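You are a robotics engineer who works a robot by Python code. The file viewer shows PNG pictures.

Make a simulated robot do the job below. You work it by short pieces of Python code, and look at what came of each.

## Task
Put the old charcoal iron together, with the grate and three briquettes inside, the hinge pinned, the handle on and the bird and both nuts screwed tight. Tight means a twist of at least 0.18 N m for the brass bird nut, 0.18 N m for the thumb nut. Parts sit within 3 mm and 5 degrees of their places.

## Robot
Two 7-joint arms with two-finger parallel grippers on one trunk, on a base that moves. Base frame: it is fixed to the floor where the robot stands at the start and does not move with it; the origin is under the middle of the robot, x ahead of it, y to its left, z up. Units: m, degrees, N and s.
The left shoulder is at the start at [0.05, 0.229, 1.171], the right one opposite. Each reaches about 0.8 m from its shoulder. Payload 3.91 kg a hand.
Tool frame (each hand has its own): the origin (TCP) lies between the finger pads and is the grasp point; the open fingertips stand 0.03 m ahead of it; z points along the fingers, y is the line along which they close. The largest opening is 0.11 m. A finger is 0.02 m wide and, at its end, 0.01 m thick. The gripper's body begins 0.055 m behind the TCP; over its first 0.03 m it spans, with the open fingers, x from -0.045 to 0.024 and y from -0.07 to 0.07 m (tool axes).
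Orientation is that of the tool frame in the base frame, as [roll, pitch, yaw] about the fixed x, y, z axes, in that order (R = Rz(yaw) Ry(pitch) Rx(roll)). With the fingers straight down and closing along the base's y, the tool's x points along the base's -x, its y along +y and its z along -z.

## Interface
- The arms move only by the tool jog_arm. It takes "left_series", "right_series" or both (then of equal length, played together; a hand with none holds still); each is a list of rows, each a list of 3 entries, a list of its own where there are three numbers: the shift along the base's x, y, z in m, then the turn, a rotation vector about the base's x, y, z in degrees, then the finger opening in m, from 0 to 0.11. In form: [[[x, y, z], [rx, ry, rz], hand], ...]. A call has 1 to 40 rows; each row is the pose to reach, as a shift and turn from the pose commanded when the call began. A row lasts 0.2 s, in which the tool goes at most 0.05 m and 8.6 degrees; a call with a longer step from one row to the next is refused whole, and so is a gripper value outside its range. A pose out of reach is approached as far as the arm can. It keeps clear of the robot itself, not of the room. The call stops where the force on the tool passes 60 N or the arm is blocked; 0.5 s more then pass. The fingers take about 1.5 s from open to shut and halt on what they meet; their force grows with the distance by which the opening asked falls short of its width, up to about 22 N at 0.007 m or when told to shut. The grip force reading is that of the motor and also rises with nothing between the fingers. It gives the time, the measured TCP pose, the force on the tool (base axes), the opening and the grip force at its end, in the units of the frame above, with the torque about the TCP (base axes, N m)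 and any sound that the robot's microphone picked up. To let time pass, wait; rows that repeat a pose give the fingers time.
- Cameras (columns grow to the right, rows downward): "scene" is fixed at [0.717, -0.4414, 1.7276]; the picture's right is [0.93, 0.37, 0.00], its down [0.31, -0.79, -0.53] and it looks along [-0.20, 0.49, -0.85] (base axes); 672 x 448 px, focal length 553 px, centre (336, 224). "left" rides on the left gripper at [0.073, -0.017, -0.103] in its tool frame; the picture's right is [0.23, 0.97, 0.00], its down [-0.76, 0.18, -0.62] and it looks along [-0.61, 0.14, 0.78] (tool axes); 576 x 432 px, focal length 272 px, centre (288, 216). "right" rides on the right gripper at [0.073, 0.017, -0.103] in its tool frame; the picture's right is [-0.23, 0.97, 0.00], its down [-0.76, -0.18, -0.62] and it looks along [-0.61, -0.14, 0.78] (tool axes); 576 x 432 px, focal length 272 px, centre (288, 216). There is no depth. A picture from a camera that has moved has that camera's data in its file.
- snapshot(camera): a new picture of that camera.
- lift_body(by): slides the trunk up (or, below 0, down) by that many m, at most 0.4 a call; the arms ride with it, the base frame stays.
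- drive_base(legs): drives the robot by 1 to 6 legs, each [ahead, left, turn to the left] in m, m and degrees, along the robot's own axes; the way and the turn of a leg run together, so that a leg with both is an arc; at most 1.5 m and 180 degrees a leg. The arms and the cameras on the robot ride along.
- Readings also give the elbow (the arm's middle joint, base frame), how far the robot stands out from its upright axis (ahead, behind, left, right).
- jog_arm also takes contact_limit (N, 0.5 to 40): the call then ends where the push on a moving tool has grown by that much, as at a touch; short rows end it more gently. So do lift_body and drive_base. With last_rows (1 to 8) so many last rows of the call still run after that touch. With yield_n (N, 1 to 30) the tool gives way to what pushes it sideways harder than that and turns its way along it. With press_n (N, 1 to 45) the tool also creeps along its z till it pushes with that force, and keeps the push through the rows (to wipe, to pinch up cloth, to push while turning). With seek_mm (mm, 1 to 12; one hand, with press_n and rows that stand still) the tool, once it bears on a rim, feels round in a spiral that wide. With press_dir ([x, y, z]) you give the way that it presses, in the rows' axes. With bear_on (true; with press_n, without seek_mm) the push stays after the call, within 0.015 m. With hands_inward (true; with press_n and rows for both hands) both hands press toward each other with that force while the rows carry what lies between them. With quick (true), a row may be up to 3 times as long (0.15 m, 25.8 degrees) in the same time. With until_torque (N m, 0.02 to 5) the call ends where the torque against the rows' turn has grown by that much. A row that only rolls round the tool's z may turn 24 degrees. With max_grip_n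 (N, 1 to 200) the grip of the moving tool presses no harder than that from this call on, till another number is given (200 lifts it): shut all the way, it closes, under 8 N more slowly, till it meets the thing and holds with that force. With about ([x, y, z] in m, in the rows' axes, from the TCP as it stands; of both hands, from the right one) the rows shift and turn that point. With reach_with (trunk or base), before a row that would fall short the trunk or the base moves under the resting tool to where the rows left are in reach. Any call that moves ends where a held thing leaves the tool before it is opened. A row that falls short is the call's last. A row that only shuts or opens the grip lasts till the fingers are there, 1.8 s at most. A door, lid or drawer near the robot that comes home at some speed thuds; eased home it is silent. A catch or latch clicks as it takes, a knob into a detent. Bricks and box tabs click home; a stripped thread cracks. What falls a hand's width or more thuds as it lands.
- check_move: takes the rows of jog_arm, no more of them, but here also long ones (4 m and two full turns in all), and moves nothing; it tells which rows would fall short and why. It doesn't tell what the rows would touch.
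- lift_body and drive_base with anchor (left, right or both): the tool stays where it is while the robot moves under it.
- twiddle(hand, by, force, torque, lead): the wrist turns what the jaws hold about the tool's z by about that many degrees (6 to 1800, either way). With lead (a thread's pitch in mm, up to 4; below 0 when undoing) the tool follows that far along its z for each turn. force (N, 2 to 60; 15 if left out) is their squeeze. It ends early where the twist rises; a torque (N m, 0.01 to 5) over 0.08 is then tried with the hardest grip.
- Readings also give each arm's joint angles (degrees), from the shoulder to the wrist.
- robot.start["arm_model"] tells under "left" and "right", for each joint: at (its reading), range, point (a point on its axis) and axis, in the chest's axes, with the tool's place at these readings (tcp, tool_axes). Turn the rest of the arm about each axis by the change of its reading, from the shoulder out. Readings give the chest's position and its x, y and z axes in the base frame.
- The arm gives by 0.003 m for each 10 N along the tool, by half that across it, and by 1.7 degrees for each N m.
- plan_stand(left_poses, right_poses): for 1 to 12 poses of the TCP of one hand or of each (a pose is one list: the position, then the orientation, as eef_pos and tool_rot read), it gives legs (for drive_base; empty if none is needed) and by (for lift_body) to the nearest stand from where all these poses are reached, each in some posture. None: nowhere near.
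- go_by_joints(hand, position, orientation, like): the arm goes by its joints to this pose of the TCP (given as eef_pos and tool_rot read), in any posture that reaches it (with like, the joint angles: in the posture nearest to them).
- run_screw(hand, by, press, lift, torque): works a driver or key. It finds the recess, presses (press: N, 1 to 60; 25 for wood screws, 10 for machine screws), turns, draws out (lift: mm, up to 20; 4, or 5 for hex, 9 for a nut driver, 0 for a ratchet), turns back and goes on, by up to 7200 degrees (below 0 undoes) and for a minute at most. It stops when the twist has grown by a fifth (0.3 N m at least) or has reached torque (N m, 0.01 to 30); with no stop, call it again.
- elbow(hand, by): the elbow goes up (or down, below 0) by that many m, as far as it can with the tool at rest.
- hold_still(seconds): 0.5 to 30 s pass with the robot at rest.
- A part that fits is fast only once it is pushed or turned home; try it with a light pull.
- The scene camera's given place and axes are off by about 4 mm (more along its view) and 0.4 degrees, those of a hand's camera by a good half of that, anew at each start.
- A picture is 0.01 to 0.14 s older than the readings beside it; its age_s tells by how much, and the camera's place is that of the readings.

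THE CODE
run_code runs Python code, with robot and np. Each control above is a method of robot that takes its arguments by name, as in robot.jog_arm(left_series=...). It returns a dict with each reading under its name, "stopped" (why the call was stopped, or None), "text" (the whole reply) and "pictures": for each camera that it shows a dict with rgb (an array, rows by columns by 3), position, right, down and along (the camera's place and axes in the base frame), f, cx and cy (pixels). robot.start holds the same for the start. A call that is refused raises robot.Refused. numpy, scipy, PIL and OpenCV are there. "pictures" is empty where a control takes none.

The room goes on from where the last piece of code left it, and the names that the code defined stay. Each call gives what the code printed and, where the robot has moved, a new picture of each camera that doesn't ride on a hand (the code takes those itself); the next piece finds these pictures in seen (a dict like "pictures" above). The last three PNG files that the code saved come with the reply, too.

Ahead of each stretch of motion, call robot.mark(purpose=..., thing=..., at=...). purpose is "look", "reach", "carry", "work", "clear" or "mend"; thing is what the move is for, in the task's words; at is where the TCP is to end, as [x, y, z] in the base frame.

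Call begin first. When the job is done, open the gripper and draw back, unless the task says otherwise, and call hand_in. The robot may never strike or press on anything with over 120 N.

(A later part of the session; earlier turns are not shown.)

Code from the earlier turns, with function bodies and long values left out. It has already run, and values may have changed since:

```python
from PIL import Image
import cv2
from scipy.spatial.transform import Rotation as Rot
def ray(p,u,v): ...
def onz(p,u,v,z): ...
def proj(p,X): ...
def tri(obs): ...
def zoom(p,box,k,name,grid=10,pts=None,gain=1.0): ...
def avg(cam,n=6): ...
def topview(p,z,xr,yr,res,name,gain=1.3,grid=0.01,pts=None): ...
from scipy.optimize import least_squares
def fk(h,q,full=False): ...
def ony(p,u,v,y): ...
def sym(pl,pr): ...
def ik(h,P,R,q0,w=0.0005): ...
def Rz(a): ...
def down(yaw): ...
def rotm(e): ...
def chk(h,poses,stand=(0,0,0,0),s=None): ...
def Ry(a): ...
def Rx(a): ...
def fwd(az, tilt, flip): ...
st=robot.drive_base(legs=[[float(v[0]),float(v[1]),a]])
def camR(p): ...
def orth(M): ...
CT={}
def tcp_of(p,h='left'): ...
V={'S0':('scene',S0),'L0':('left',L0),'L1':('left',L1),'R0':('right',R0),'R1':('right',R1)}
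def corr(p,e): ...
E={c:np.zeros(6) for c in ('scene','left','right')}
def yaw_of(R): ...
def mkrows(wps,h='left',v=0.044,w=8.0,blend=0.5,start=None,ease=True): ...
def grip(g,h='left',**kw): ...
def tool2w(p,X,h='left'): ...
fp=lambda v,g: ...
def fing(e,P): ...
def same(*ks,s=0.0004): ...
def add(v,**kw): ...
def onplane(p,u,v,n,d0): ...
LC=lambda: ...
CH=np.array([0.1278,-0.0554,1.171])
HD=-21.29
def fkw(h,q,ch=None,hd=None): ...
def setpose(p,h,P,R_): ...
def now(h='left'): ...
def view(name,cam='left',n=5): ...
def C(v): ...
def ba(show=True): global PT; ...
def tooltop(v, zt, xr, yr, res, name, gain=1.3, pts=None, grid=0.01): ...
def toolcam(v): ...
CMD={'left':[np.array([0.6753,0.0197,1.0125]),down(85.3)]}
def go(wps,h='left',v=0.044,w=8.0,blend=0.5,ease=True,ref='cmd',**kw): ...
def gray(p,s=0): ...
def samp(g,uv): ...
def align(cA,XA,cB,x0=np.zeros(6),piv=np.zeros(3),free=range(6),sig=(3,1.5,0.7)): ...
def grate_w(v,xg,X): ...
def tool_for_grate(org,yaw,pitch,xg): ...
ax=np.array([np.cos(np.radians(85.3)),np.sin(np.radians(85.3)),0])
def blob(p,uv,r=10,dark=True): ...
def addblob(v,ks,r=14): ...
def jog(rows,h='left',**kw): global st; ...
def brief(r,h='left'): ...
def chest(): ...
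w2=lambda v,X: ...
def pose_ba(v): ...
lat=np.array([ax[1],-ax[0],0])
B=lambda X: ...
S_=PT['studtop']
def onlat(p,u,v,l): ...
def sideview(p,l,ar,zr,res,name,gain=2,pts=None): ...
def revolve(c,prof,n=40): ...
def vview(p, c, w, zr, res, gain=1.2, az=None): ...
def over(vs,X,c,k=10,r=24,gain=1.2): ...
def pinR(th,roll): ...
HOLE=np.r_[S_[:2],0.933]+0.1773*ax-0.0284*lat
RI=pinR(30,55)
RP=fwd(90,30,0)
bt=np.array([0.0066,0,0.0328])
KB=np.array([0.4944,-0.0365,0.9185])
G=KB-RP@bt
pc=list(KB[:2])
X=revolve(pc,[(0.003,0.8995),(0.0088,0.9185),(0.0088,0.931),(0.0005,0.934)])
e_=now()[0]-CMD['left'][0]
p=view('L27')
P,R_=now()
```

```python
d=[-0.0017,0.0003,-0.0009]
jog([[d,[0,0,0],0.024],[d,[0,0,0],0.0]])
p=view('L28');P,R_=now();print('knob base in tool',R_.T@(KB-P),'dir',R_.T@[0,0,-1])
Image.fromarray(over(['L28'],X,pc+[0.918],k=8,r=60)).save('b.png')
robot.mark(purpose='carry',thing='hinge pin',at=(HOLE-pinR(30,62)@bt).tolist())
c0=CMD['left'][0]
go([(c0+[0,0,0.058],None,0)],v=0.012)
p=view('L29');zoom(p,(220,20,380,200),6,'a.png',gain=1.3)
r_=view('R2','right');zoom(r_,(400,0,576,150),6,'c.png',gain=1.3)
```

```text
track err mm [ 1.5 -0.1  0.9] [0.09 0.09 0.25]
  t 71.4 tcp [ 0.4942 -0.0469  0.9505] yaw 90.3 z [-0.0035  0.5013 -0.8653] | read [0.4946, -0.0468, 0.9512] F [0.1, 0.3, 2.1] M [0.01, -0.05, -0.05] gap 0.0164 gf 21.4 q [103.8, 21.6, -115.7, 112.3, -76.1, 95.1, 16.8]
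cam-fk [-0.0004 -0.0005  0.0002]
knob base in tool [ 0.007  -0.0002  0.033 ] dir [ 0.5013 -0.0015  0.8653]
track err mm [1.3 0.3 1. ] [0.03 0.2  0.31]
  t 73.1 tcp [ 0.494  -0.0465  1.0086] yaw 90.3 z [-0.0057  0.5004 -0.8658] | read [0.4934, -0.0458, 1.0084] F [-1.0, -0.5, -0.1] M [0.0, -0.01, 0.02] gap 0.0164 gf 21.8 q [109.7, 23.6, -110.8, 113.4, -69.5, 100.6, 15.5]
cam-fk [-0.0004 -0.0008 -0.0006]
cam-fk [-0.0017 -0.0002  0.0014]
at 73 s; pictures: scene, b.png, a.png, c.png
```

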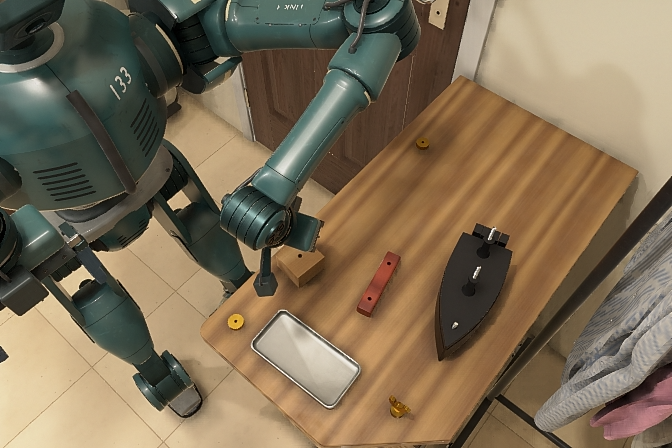

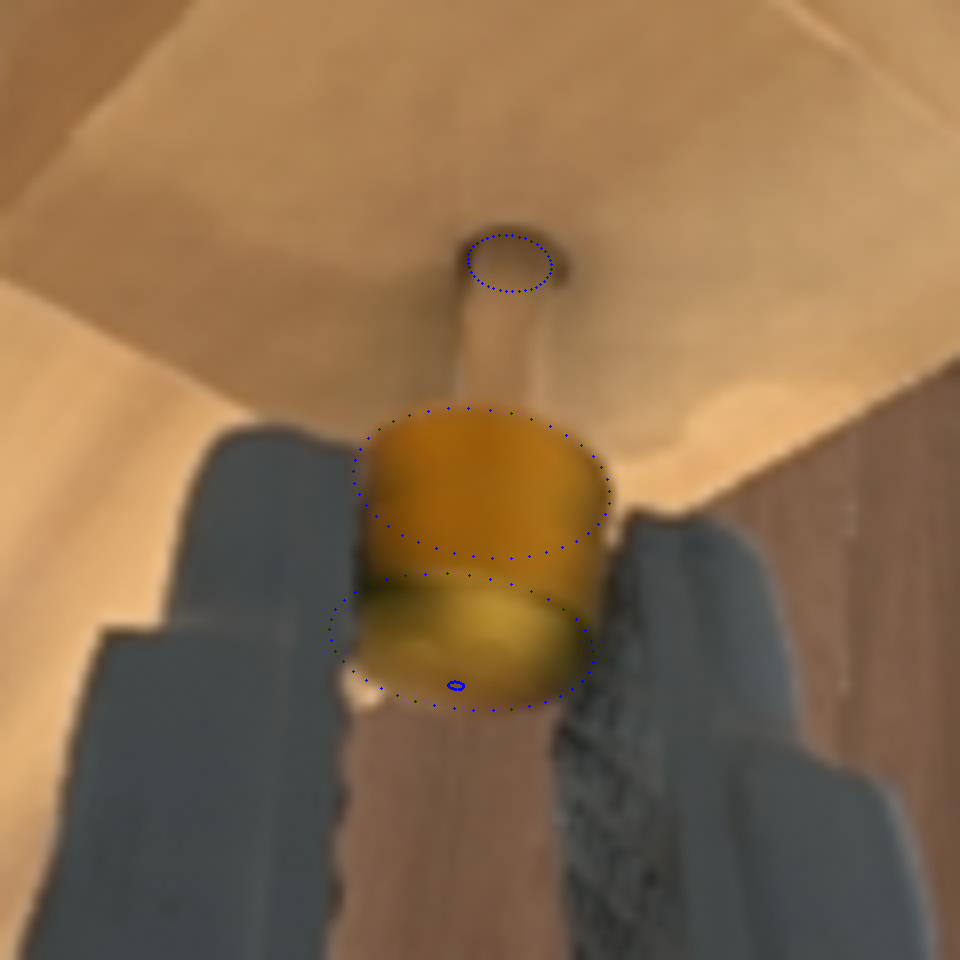

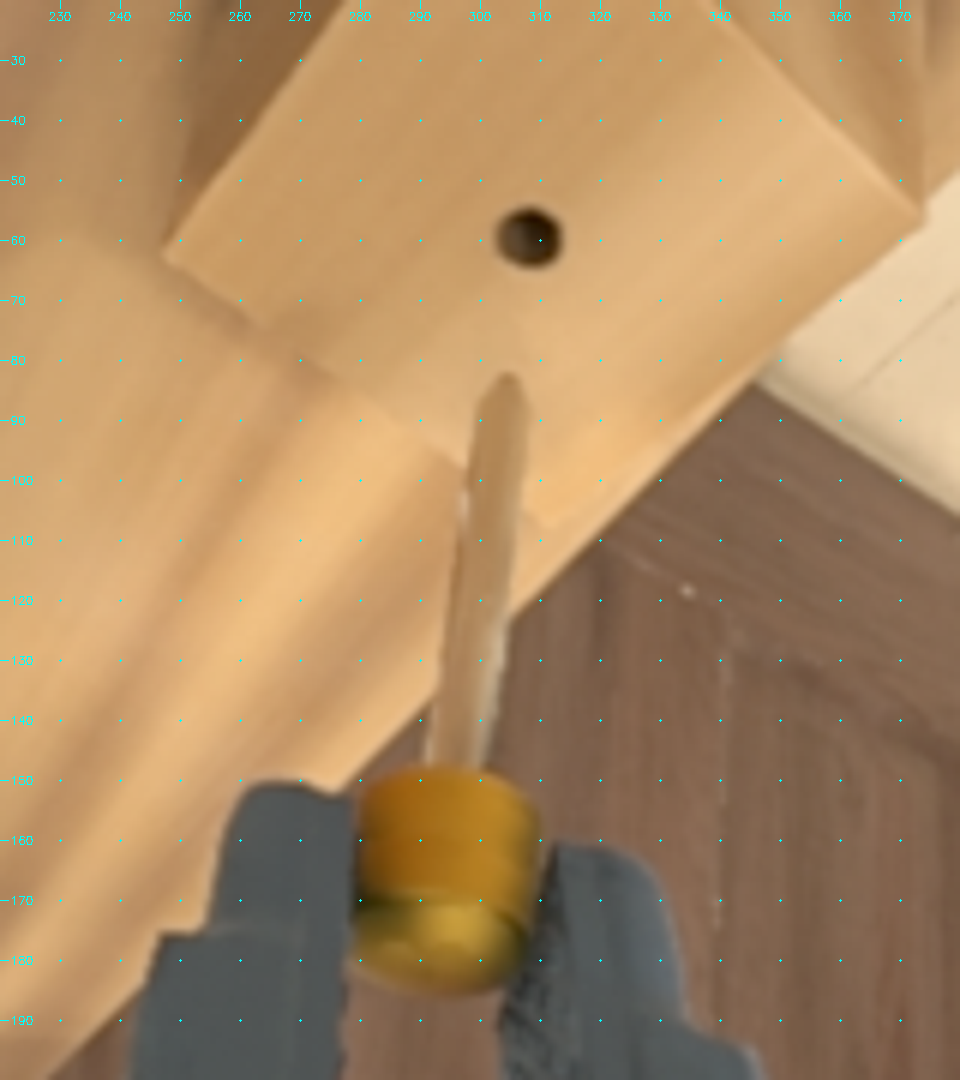

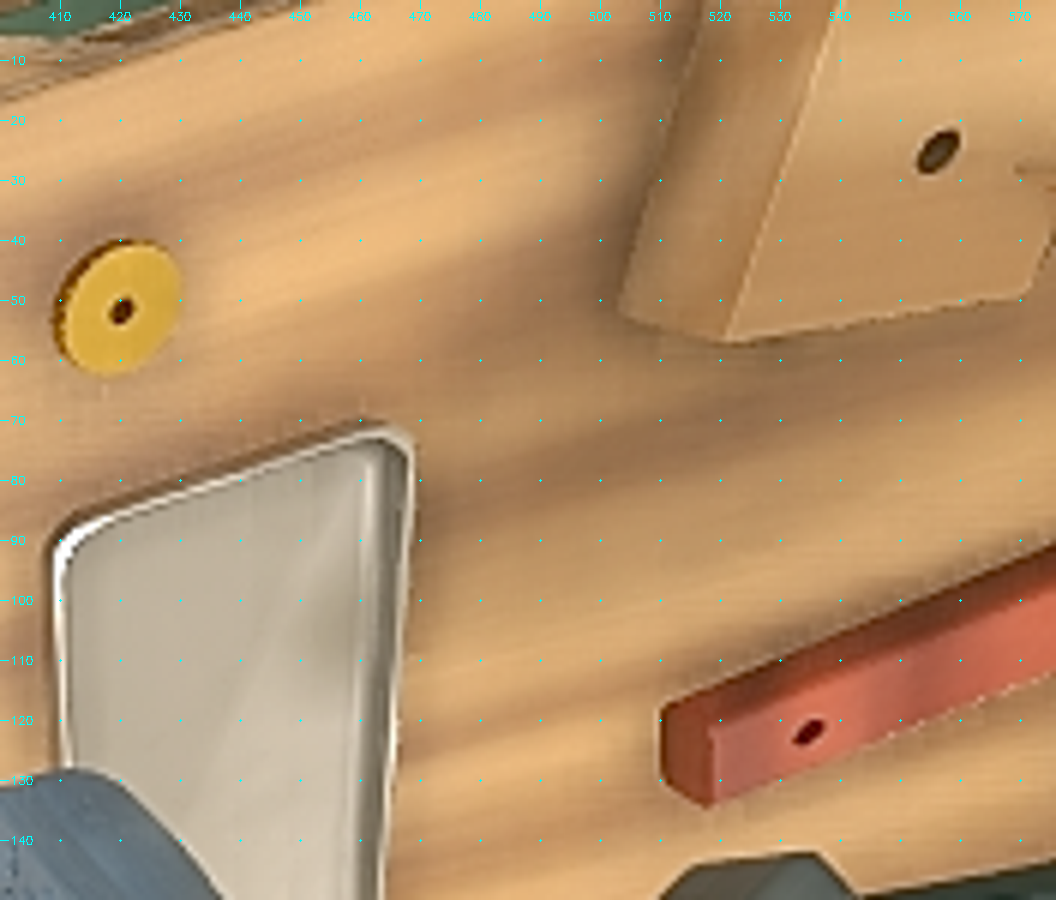

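```python
P,R_=now()
tip,res=tri([(p,304.6,83.6),(r_,570.0,28.1)]);print(tip,res,R_.T@(tip-P))
b_t=np.array([0.007,-0.0001,0.033]);d_t=np.array([0.5013,0,0.8653])
o,d=ray(LC(),304.6,83.6);s_=np.linalg.lstsq(np.c_[d_t,-d],o-b_t,rcond=None)[0];print('len',s_[0],b_t+s_[0]*d_t,o+s_[1]*d, onplane(LC(),304.6,83.6,[0,1,0],0))
tip_t=o+s_[1]*d
RI=pinR(30.1,62);PRE=HOLE-0.012*lat-RI@tip_t;print(PRE)
def toch(P,R): return Rz(-HD)@(P-chest()),Rz(-HD)@R
q0=np.array(st['left_joint angles'])
for qg in ([85,85,-120,120,-42,-32,5],[60,85,-95,120,-42,-32,5]):
    q1,e1,e2=ik('left',*toch(PRE+[-0.015,0,0.03],RI),np.array(qg,float));print(q1,e1,e2)
    for t in np.linspace(0,1,9):
        q=q0+(q1-q0)*t;Pp,Rr=fkw('left',q);pts=[Rz(HD)@x+CH for x in fk('left',q,True)[2]]
        print(' ',round(t,2),'tcp',Pp,'tip',Pp+Rr@tip_t,'elb',pts[3],'wr',pts[5])
    wp=[(*fkw('left',q0+(q1-q0)*t,chest()),0) for t in np.linspace(0,1,9)[1:]]+[(PRE,RI,0)]
    rows=mkrows(wp,start=CMD['left'],w=7,v=0.035);print(len(rows),robot.check_move(left_series=rows)['text'])
wp=[(P+[0.02,0.02,0.03],R_,0),(PRE+[-0.015,0,0.04],RI,0),(PRE,RI,0)]
rows=mkrows(wp,start=CMD['left'],w=7,v=0.035);c=robot.check_move(left_series=rows);print(len(rows),c['text'],c.keys())
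```

```text
[ 0.4936 -0.0373  0.9227] [[-0.1, 0.2], [-0.1, 0.0]] [0.035  0.0001 0.079 ]
len 0.05514062861895421 [ 0.0346 -0.0001  0.0807] [0.0347 0.0003 0.0807] [0.0353 0.     0.0777]
[0.6559 0.119  0.9376]
[  83.3772   97.438  -122.072   131.4596  -48.8377  -31.8467    8.0987] 4.362299490724895e-09 6.306684676342262e-06
  0.0 tcp [ 0.494  -0.0465  1.008 ] tip [ 0.4934 -0.0362  0.9208] elb [0.5544 0.139  1.2626] wr [ 0.4951 -0.1417  1.1724]
  0.12 tcp [ 0.48   -0.0539  0.9728] tip [ 0.4642 -0.0682  0.8876] elb [0.5567 0.1869 1.2402] wr [ 0.5247 -0.0987  1.1519]
  0.25 tcp [ 0.473  -0.0677  0.9536] tip [ 0.4519 -0.1074  0.8781] elb [0.5497 0.2343 1.2183] wr [ 0.5454 -0.0527  1.1286]
  0.38 tcp [ 0.4799 -0.0807  0.9476] tip [ 0.4652 -0.1422  0.8867] elb [0.5336 0.2797 1.1982] wr [ 0.5566 -0.0049  1.1041]
  0.5 tcp [ 0.5033 -0.0841  0.9502] tip [ 0.5054 -0.1595  0.9052] elb [0.5089 0.322  1.1813] wr [0.5584 0.0433 1.0799]
  0.62 tcp [ 0.5402 -0.0695  0.9561] tip [ 0.5662 -0.1477  0.9257] elb [0.4767 0.36   1.1687] wr [0.5512 0.0908 1.0574]
  0.75 tcp [ 0.5828 -0.0312  0.9615] tip [ 0.6347 -0.0995  0.9426] elb [0.438  0.3925 1.1612] wr [0.5356 0.1362 1.038 ]
  0.88 tcp [0.6203 0.0328 0.9647] tip [ 0.6939 -0.0139  0.9541] elb [0.3943 0.4185 1.1593] wr [0.5128 0.1784 1.0225]
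  1.0 tcp [0.6409 0.119  0.967 ] tip [0.7271 0.1025 0.9624] elb [0.3472 0.4371 1.1632] wr [0.4841 0.2163 1.0118]
27 every row is in reach
[ 58.1044  96.3038 -98.5363 131.4627 -50.7334 -34.3581  11.9848] 5.68759105464161e-09 9.786651101365737e-06
  0.0 tcp [ 0.494  -0.0465  1.008 ] tip [ 0.4934 -0.0362  0.9208] elb [0.5544 0.139  1.2626] wr [ 0.4951 -0.1417  1.1724]
  0.12 tcp [ 0.4699 -0.0636  0.9692] tip [ 0.451  -0.0805  0.8852] elb [0.5598 0.1847 1.2267] wr [ 0.5206 -0.1029  1.1481]
  0.25 tcp [ 0.4561 -0.0853  0.9513] tip [ 0.4307 -0.1293  0.8796] elb [0.5537 0.2308 1.1939] wr [ 0.5388 -0.0604  1.1206]
  0.38 tcp [ 0.4616 -0.1028  0.948 ] tip [ 0.4432 -0.1689  0.8931] elb [0.5367 0.2761 1.1667] wr [ 0.5486 -0.0149  1.0922]
  0.5 tcp [ 0.4879 -0.1064  0.9515] tip [ 0.4883 -0.1852  0.9128] elb [0.5103 0.3189 1.1477] wr [0.5499 0.0325 1.0654]
  0.62 tcp [ 0.5297 -0.0878  0.9553] tip [ 0.556  -0.1675  0.9295] elb [0.4766 0.3577 1.1386] wr [0.5429 0.0807 1.0423]
  0.75 tcp [ 0.5769 -0.0426  0.9572] tip [ 0.6298 -0.1106  0.94  ] elb [0.4381 0.3907 1.1402] wr [0.5287 0.1283 1.0247]
  0.88 tcp [0.6174 0.0284 0.9592] tip [ 0.6917 -0.0171  0.9481] elb [0.3974 0.4166 1.153 ] wr [0.5085 0.174  1.0143]
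  1.0 tcp [0.6409 0.119  0.967 ] tip [0.7271 0.1025 0.9624] elb [0.3574 0.4339 1.1761] wr [0.4841 0.2163 1.0118]
27 every row is in reach
26 left hand would fall short: row 24, 25, 26 (row 24: joint 3, 5 at its end (1 is at the shoulder); short by 0.012 m and 9.0 degrees; another posture of the arm reaches the last pose; with reach_with the robot looks for a place from which the rows are in reach) dict_keys(['stopped', 'text', 'left hand would fall short', 'pictures'])
at 73 s; pictures: scene
```

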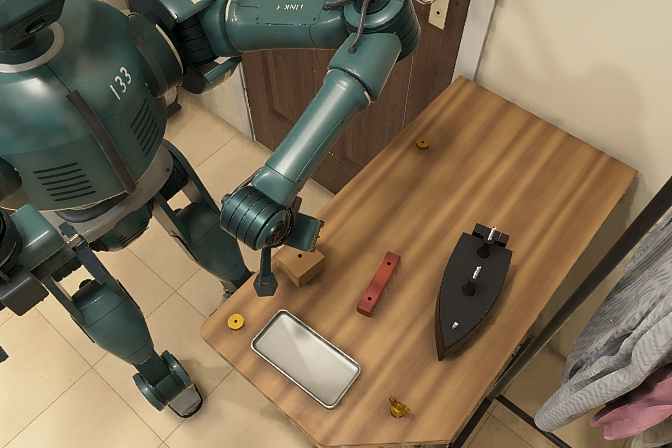

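```python
tip_t=np.array([0.0349,0.0002,0.0798]);RI=pinR(30.7,62);PRE=HOLE-0.012*lat-RI@tip_t
q1,e1,e2=ik('left',*toch(PRE+[-0.01,0,0.015],RI),np.array([85,85,-120,120,-42,-32,5.]))
def qpath(t):
    ta=1-(1-t)**1.5
    q=np.r_[(q0+(q1-q0)*ta)[:4],(q0+(q1-q0)*t)[4:]];q[0]+=15*np.sin(np.pi*t**0.65);return q
for t in np.linspace(0,1,13):
    q=qpath(t);Pp,Rr=fkw('left',q);pts=[Rz(HD)@x+CH for x in fk('left',q,True)[2]]
    print(' ',round(t,2),'tcp',Pp,'tip',Pp+Rr@tip_t,'cam',Pp+Rr@CT['left'][0],'elb',pts[3])
wp=[(*fkw('left',qpath(t),chest()),0) for t in np.linspace(0,1,11)[1:]]+[(PRE,RI,0)]
rows=mkrows(wp,start=CMD['left'],w=7,v=0.03);print(len(rows),robot.check_move(left_series=rows)['text'])
rows2=mkrows(wp+[(PRE+0.067*lat,RI,0)],start=CMD['left'],w=7,v=0.03);print(len(rows2),robot.check_move(left_series=rows2)['text'])
```

```text
0.0 tcp [ 0.494  -0.0465  1.008 ] tip [ 0.4935 -0.0368  0.9214] cam [ 0.5121 -0.161   1.0609] elb [0.5544 0.139  1.2626]
  0.08 tcp [ 0.5122 -0.0482  1.0204] tip [ 0.5117 -0.0594  0.9341] cam [ 0.5456 -0.1432  1.0986] elb [0.5443 0.1892 1.2797]
  0.17 tcp [ 0.5191 -0.0509  1.0147] tip [ 0.5162 -0.0809  0.933 ] cam [ 0.5693 -0.121   1.1086] elb [0.5365 0.2331 1.2708]
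  0.25 tcp [ 0.5249 -0.055   1.0077] tip [ 0.5222 -0.1019  0.9344] cam [ 0.5897 -0.0961  1.1094] elb [0.5261 0.272  1.2541]
  0.33 tcp [ 0.5323 -0.0581  1.0014] tip [ 0.5335 -0.1187  0.9389] cam [ 0.6076 -0.0679  1.1037] elb [0.5122 0.3061 1.2342]
  0.42 tcp [ 0.5427 -0.0577  0.9959] tip [ 0.5517 -0.1279  0.9452] cam [ 0.6228 -0.0361  1.0927] elb [0.4948 0.3357 1.2139]
  0.5 tcp [ 0.5567 -0.0516  0.9905] tip [ 0.5768 -0.1266  0.951 ] cam [ 0.6343 -0.0006  1.0777] elb [0.4743 0.361  1.1955]
  0.58 tcp [ 0.5734 -0.0384  0.9843] tip [ 0.6069 -0.113   0.9545] cam [0.6414 0.0382 1.0601] elb [0.4517 0.3821 1.1805]
  0.67 tcp [ 0.5915 -0.0173  0.9769] tip [ 0.6392 -0.0867  0.9546] cam [0.6432 0.0796 1.0416] elb [0.4283 0.3993 1.1696]
  0.75 tcp [0.6091 0.0112 0.9686] tip [ 0.6702 -0.0486  0.9518] cam [0.6394 0.122  1.0238] elb [0.4056 0.4128 1.163 ]
  0.83 tcp [0.6245 0.0457 0.9605] tip [ 0.6968 -0.0011  0.9478] cam [0.6304 0.1636 1.0086] elb [0.3851 0.4228 1.1602]
  0.92 tcp [0.6368 0.0835 0.9542] tip [0.7173 0.0517 0.9451] cam [0.6176 0.2019 0.9973] elb [0.3687 0.4297 1.1602]
  1.0 tcp [0.6467 0.1191 0.9523] tip [0.7321 0.1025 0.9474] cam [0.6043 0.2328 0.9911] elb [0.3594 0.4331 1.1614]
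26 every row is in reach
28 every row is in reach
at 73 s; pictures: scene
```

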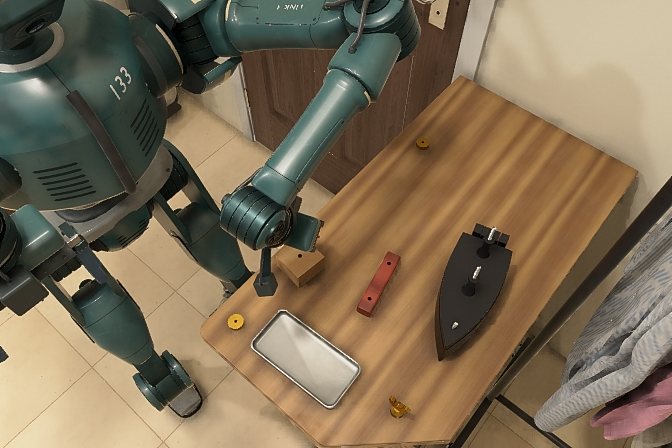

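```python
jog(rows)
p=view('L30');P,R_=now()
pp=[P+R_@tip_t,P+R_@b_t,HOLE]
zoom(p,(0,0,576,290),3,'a.png',grid=20,gain=1.7,pts=[proj(p,PT[k]) for k in PT if k.startswith(('or','lug','stud','nose'))])
zoom(p,(240,10,370,160),8,'b.png',gain=1.8,pts=[proj(p,x) for x in pp]+[proj(p,PT[k]) for k in PT if k.startswith(('or','lug'))])
s=view('S5','scene');zoom(s,(405,190,520,260),12,'c.png',gain=1.6,pts=[proj(s,x) for x in pp])
print([B(x) for x in pp])
```

```text
track err mm [ 1.4 -0.2  2.1] [ 0.01 -0.26  0.25]
  t 78.8 tcp [0.6581 0.1189 0.94  ] yaw 175.1 z [ 0.8233 -0.5161 -0.2361] | read [0.6579, 0.1191, 0.9376] F [-0.1, 0.2, -1.1] M [0.02, 0.01, 0.04] gap 0.0164 gf 22.5 q [82.1, 91.5, -124.9, 124.9, -55.9, -34.8, 16.5]
   CHEST [0.1272, -0.0548, 1.1728]
cam-fk [-0.0001 -0.0005 -0.0026]
[array([-38.9795, 177.6167, 935.5078]), array([-93.4626, 177.4362, 934.9534]), array([-28.4, 177.3, 933. ])]
at 79 s; pictures: scene, a.png, b.png, c.png
```

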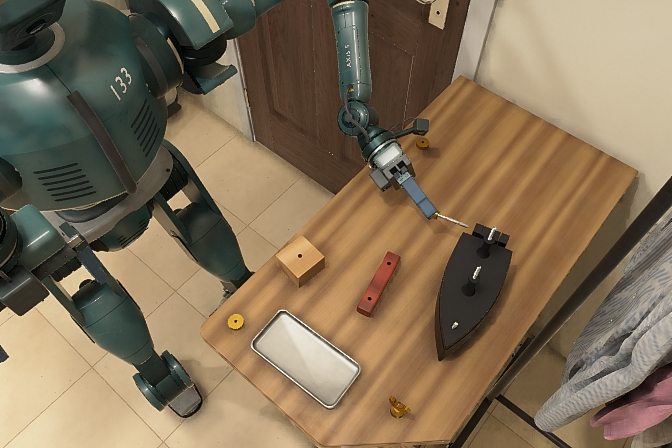

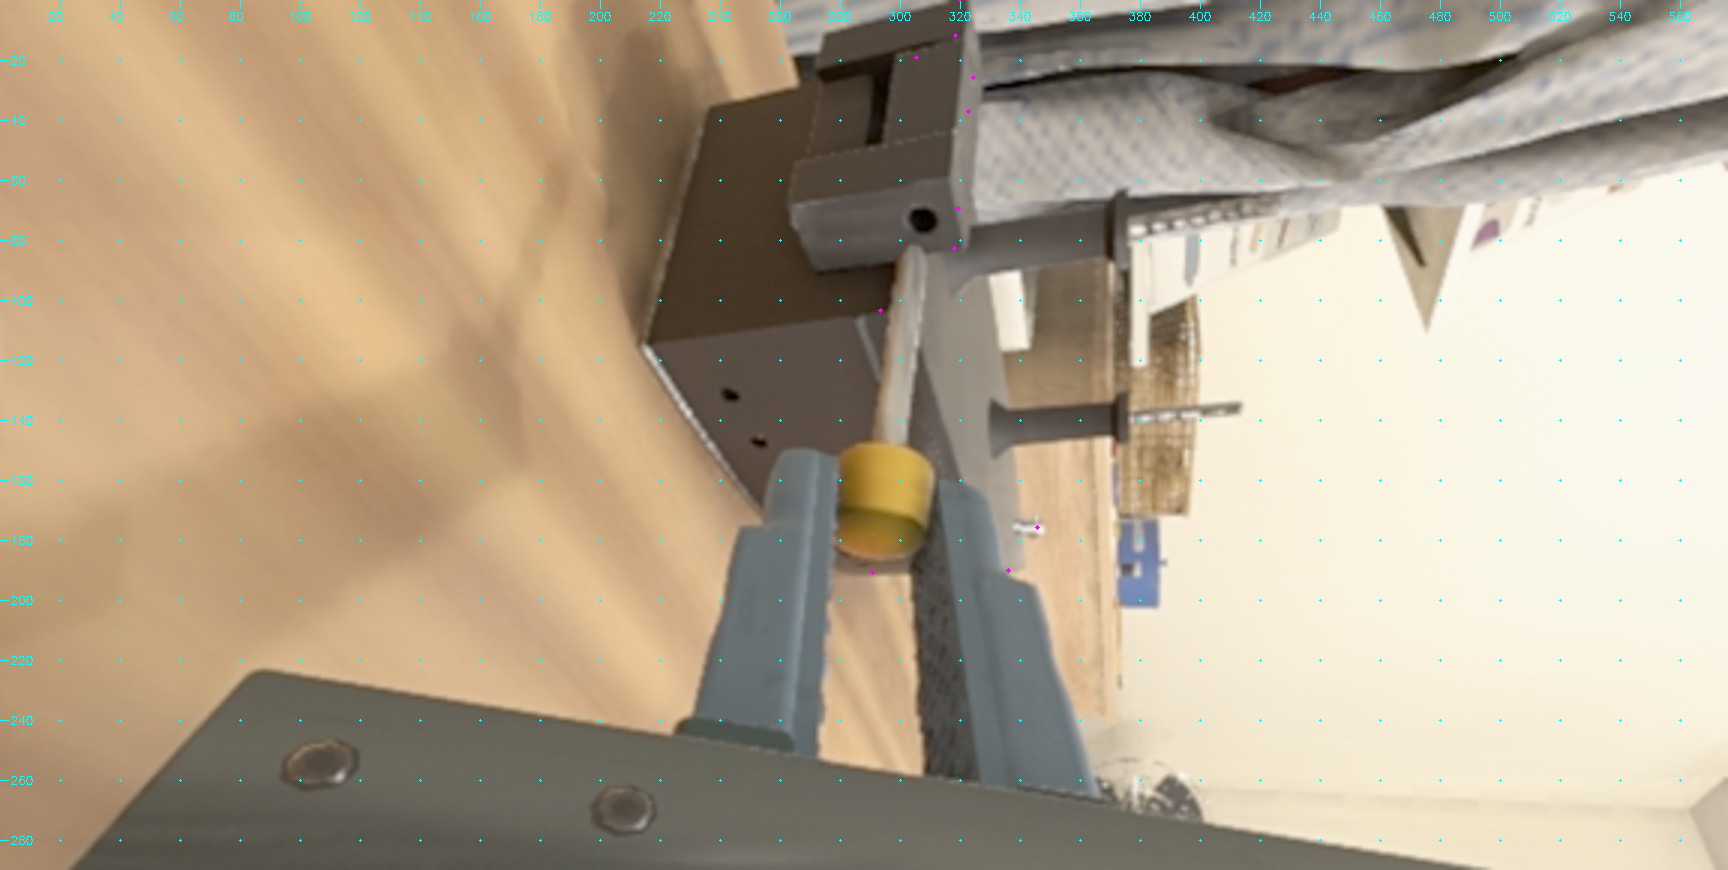

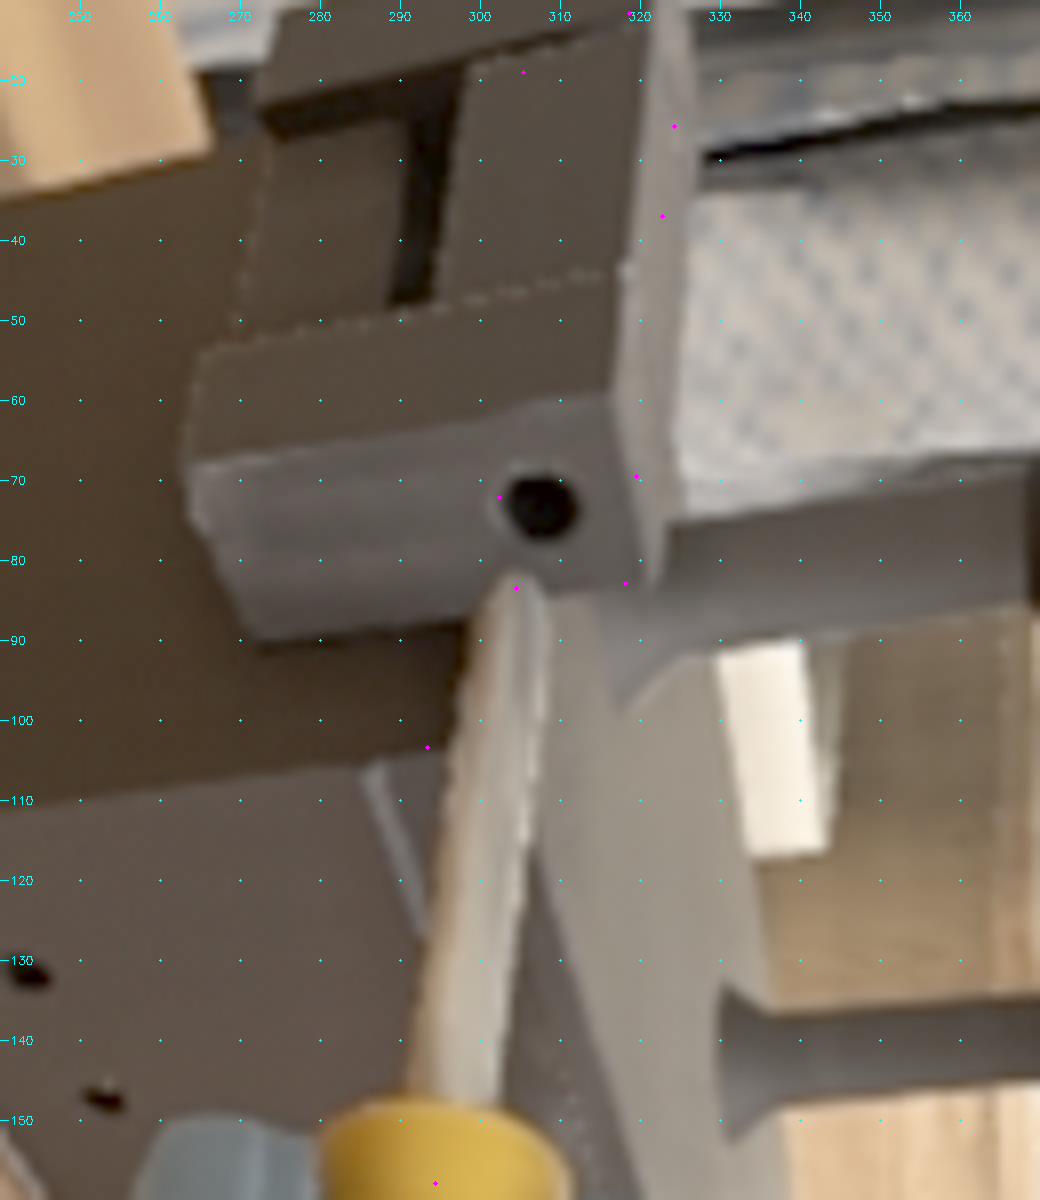

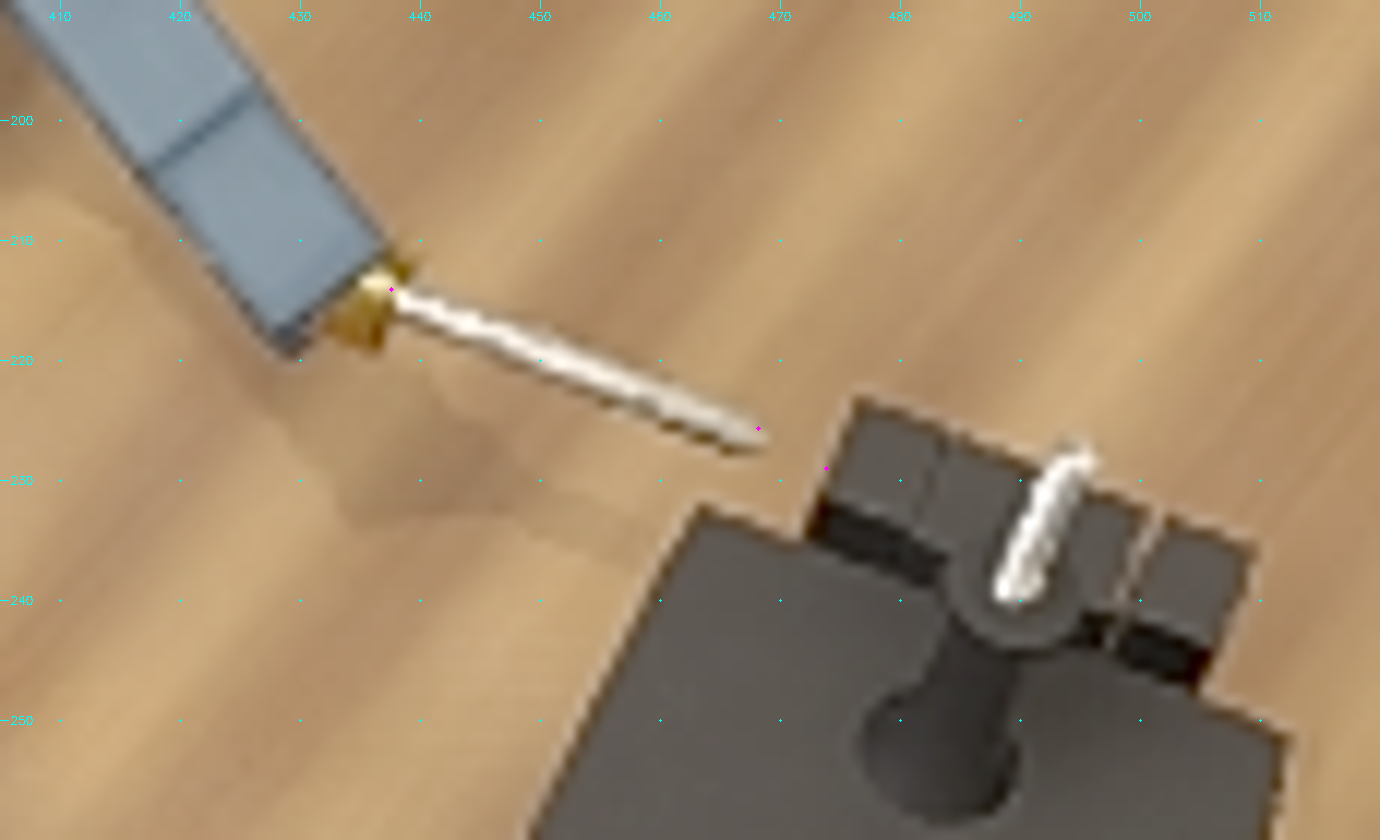

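```python
W=lambda l,a,z:np.r_[S_[:2],z/1000]+l/1000*lat+a/1000*ax
def refit(v,obs,prior=None,sp=0.001,sr=0.002):
    h=V[v][0];P,R_=tcp_of(V[v][1],h)
    if prior is not None:P=P+prior
    mk=lambda x:corr(setpose(V[v][1],h,P+x[:3],Rot.from_rotvec(x[3:]).as_matrix()@R_),E[h])
    f=lambda x:np.r_[np.concatenate([(proj(mk(x),X)-uv)/0.4 for X,uv in obs]),x[:3]/sp,x[3:]/sr]
    s_=least_squares(f,np.zeros(6),x_scale=0.001);print('refit',s_.x,(s_.fun[:-6]*0.4).round(1))
    return mk(s_.x),P+s_.x[:3],Rot.from_rotvec(s_.x[3:]).as_matrix()@R_
print('raw rot diff',Rot.from_matrix(orth(V['L30'][1]['raw'][1])@camR(V['L30'][1]).T).as_rotvec(degrees=True))
c,Pt,Rt=refit('L30',[(PT['lugN_fo'],(321.8,83.2)),(W(-28.4,185,941.3),(316.2,58.8)),(PT['studtop'],(347.8,175.7))],prior=[0,0,-0.0024])
hole=onlat(c,307.2,73.2,-0.0284);print('hole',B(hole))
tp,res=tri([(c,304.8,83.3),(s,468.2,226.9)]);print('tip',B(tp),res,B(Pt+Rt@tip_t),Rt.T@(tp-Pt),'base',B(Pt+Rt@b_t),proj(s,Pt+Rt@b_t))
```

```text
raw rot diff [ 0.1507 -0.0348 -0.0858]
refit [ 0.0001  0.0003  0.0002  0.0004 -0.     -0.0006] [-0.2 -0.4  0.2  0.2 -0.1  0.3]
hole [-28.4    176.3953 933.6127]
tip [-38.1695 177.2124 933.1   ] [[-0.1, 0.3], [0.1, -0.1]] [-38.8764 177.9181 933.2666] [0.0347 0.0004 0.0808] base [-93.3595 177.771  932.7117] [437.5752 214.73  ]
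at 79 s; pictures: none, as the robot has not moved
```

```python
P0,R0_=now();UP=np.array([0,0,1.])
robot.mark(purpose='work',thing='hinge pin',at=(P0+0.065*lat).tolist())
go([(P0+0.005*lat-0.0006*ax+0.0004*UP,None,0),(P0+0.063*lat-0.0009*ax+0.0007*UP,None,0)],v=0.004,ref='now',contact_limit=5)
p=view('L31');P,R_=now();pp=[P+R_@tip_t,P+R_@b_t,HOLE];print([B(x) for x in pp])
zoom(p,(200,30,400,230),6,'b.png',gain=1.8,pts=[proj(p,x) for x in pp]+[proj(p,PT[k]) for k in PT if k.startswith(('or','lug'))])
s=view('S6','scene');zoom(s,(405,190,520,260),12,'c.png',gain=1.6,pts=[proj(s,x) for x in pp])
```

```text
track err mm [ 1.4 -0.1  2.4] [0.23 0.09 0.07]
  t 82.6 tcp [0.7208 0.1129 0.941 ] yaw 175.6 z [ 0.8203 -0.5177 -0.243 ] | read [0.7222, 0.1131, 0.9394] F [-0.1, 1.2, -2.3] M [0.02, 0.1, 0.12] gap 0.0164 gf 21.9 q [83.2, 84.0, -120.5, 113.9, -52.8, -29.4, 20.3]
   CHEST [0.1274, -0.0546, 1.1728]
cam-fk [ 0.0017  0.0009 -0.0008]
[array([ 23.9911, 176.5518, 935.9335]), array([-30.4947, 176.5412, 935.7234]), array([-28.4, 177.3, 933. ])]
at 83 s; pictures: scene, b.png, c.png
```

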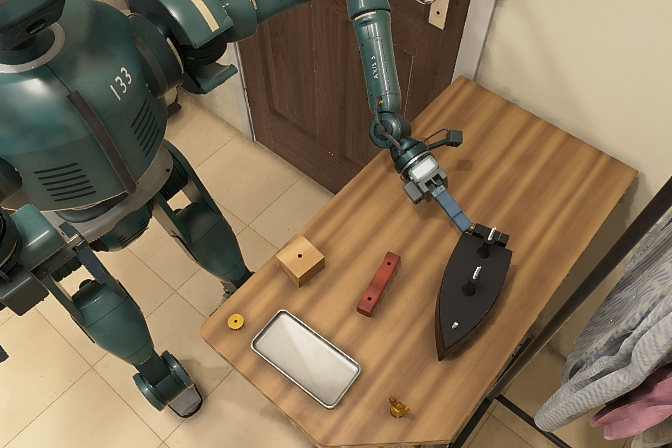

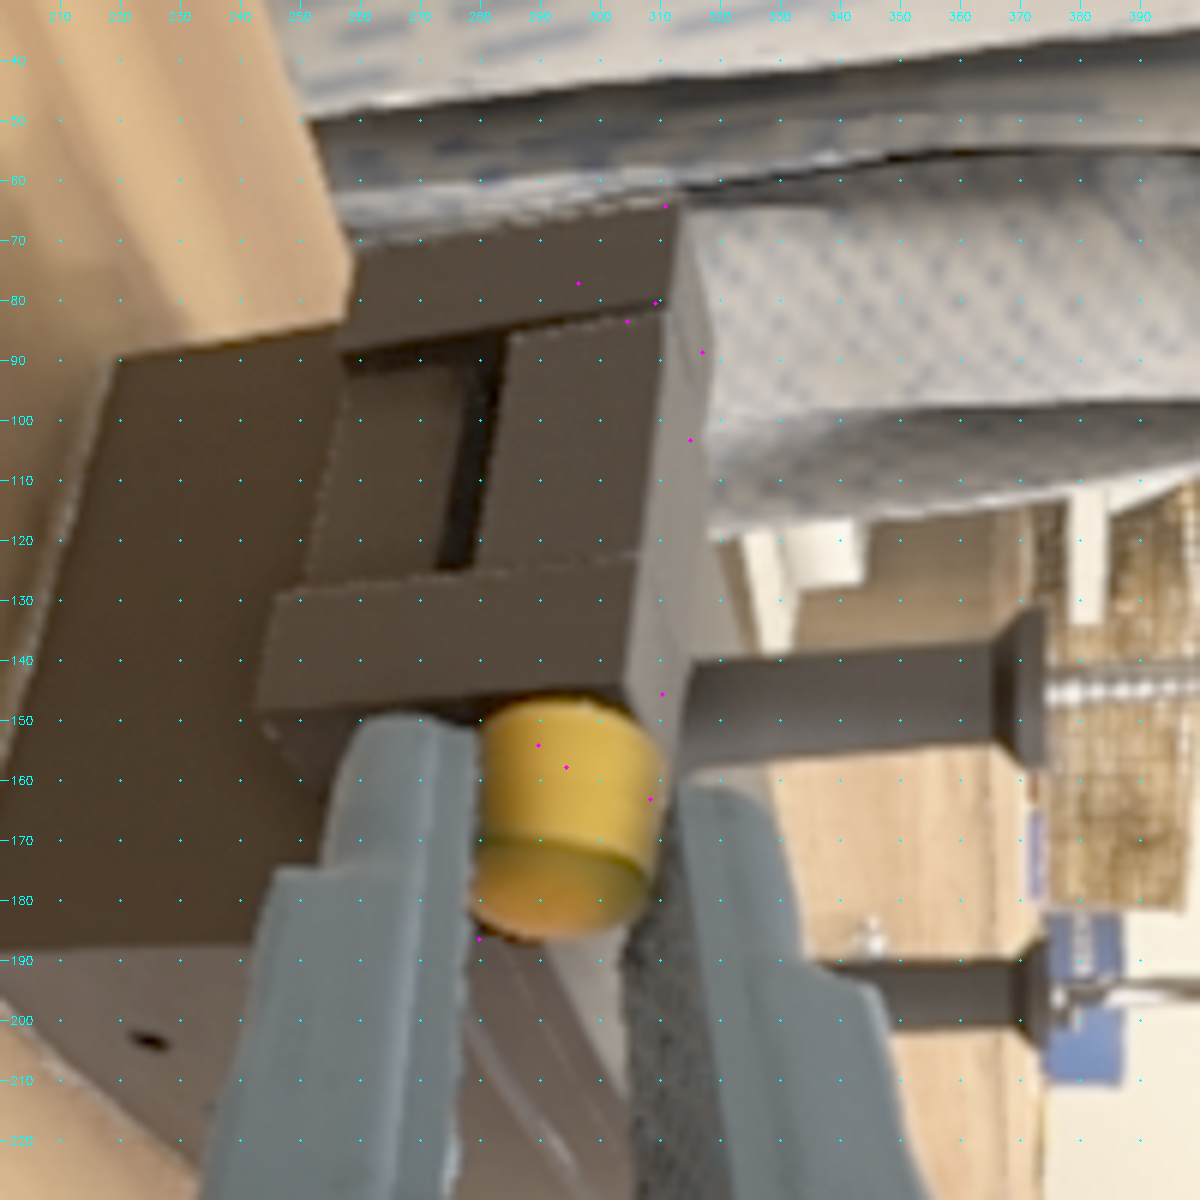

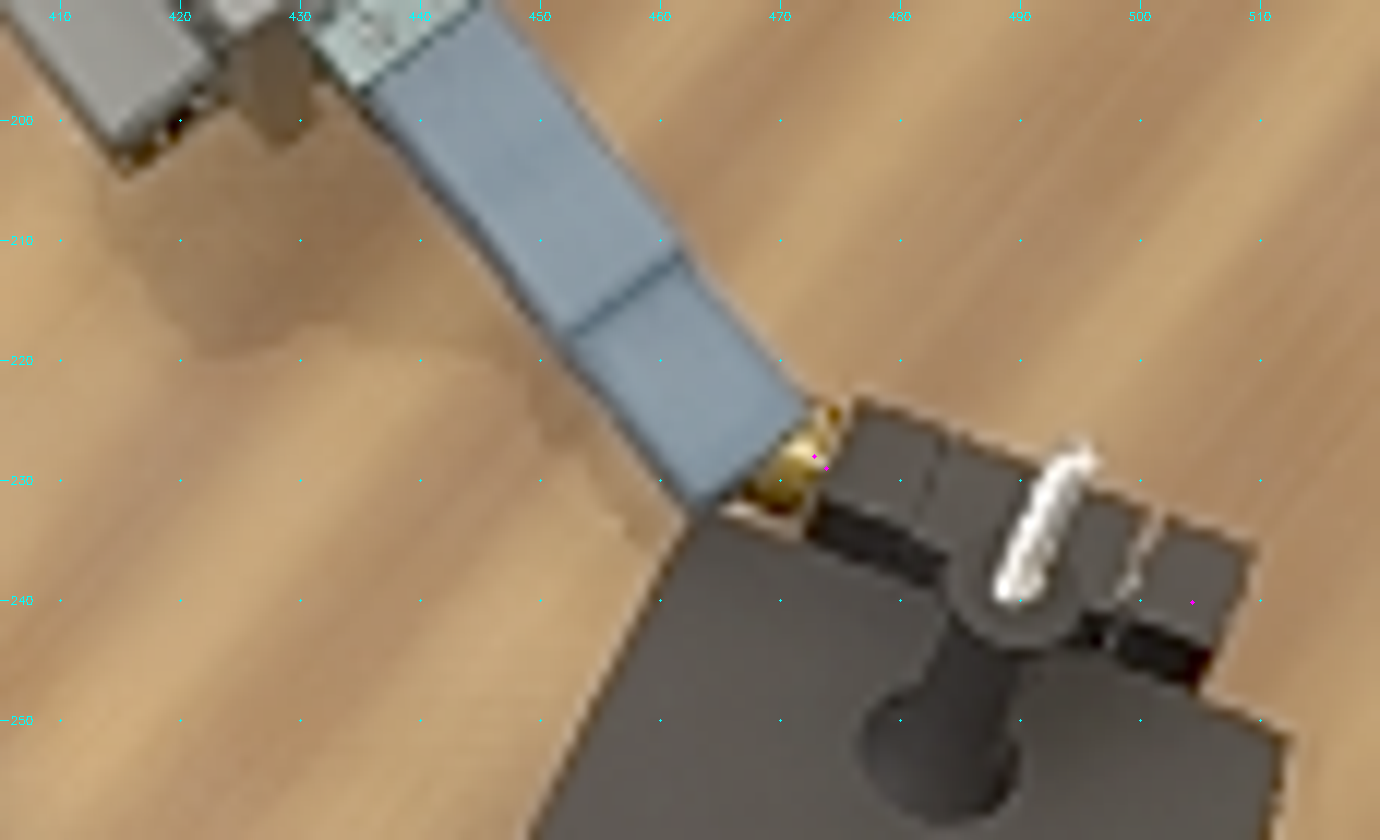

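```python
P0,R0_=now()
go([(P0+0.008*lat-0.0004*UP+0.0002*ax,None,0)],v=0.001,ref='now',contact_limit=10,ease=False)
p=view('L32');P,R_=now();pp=[P+R_@tip_t,P+R_@b_t,HOLE];print([B(x) for x in pp])
zoom(p,(200,30,400,230),6,'b.png',gain=1.8,pts=[proj(p,x) for x in pp]+[proj(p,PT[k]) for k in PT if k.startswith(('or','lug'))])
s=view('S7','scene');zoom(s,(405,190,520,260),12,'c.png',gain=1.6,pts=[proj(s,x) for x in pp])
```

```text
track err mm [-0.2  0.4  2.9] [ 0.16 -0.18 -0.31]
  t 84.8 tcp [0.7272 0.1129 0.9411] yaw 174.7 z [ 0.8179 -0.5236 -0.2386] | read [0.7262, 0.1123, 0.9395] F [-5.9, 2.6, -0.8] M [-0.01, 0.06, -0.05] gap 0.0164 gf 22.3 q [83.0, 83.3, -120.0, 112.4, -54.4, -28.7, 22.2]
   CHEST [0.1269, -0.0546, 1.1728]
cam-fk [ 0.001  -0.0001 -0.0016]
[array([ 30.3478, 176.4831, 936.4473]), array([-24.1352, 176.839 , 935.98  ]), array([-28.4, 177.3, 933. ])]
at 85 s; pictures: scene, b.png, c.png
```

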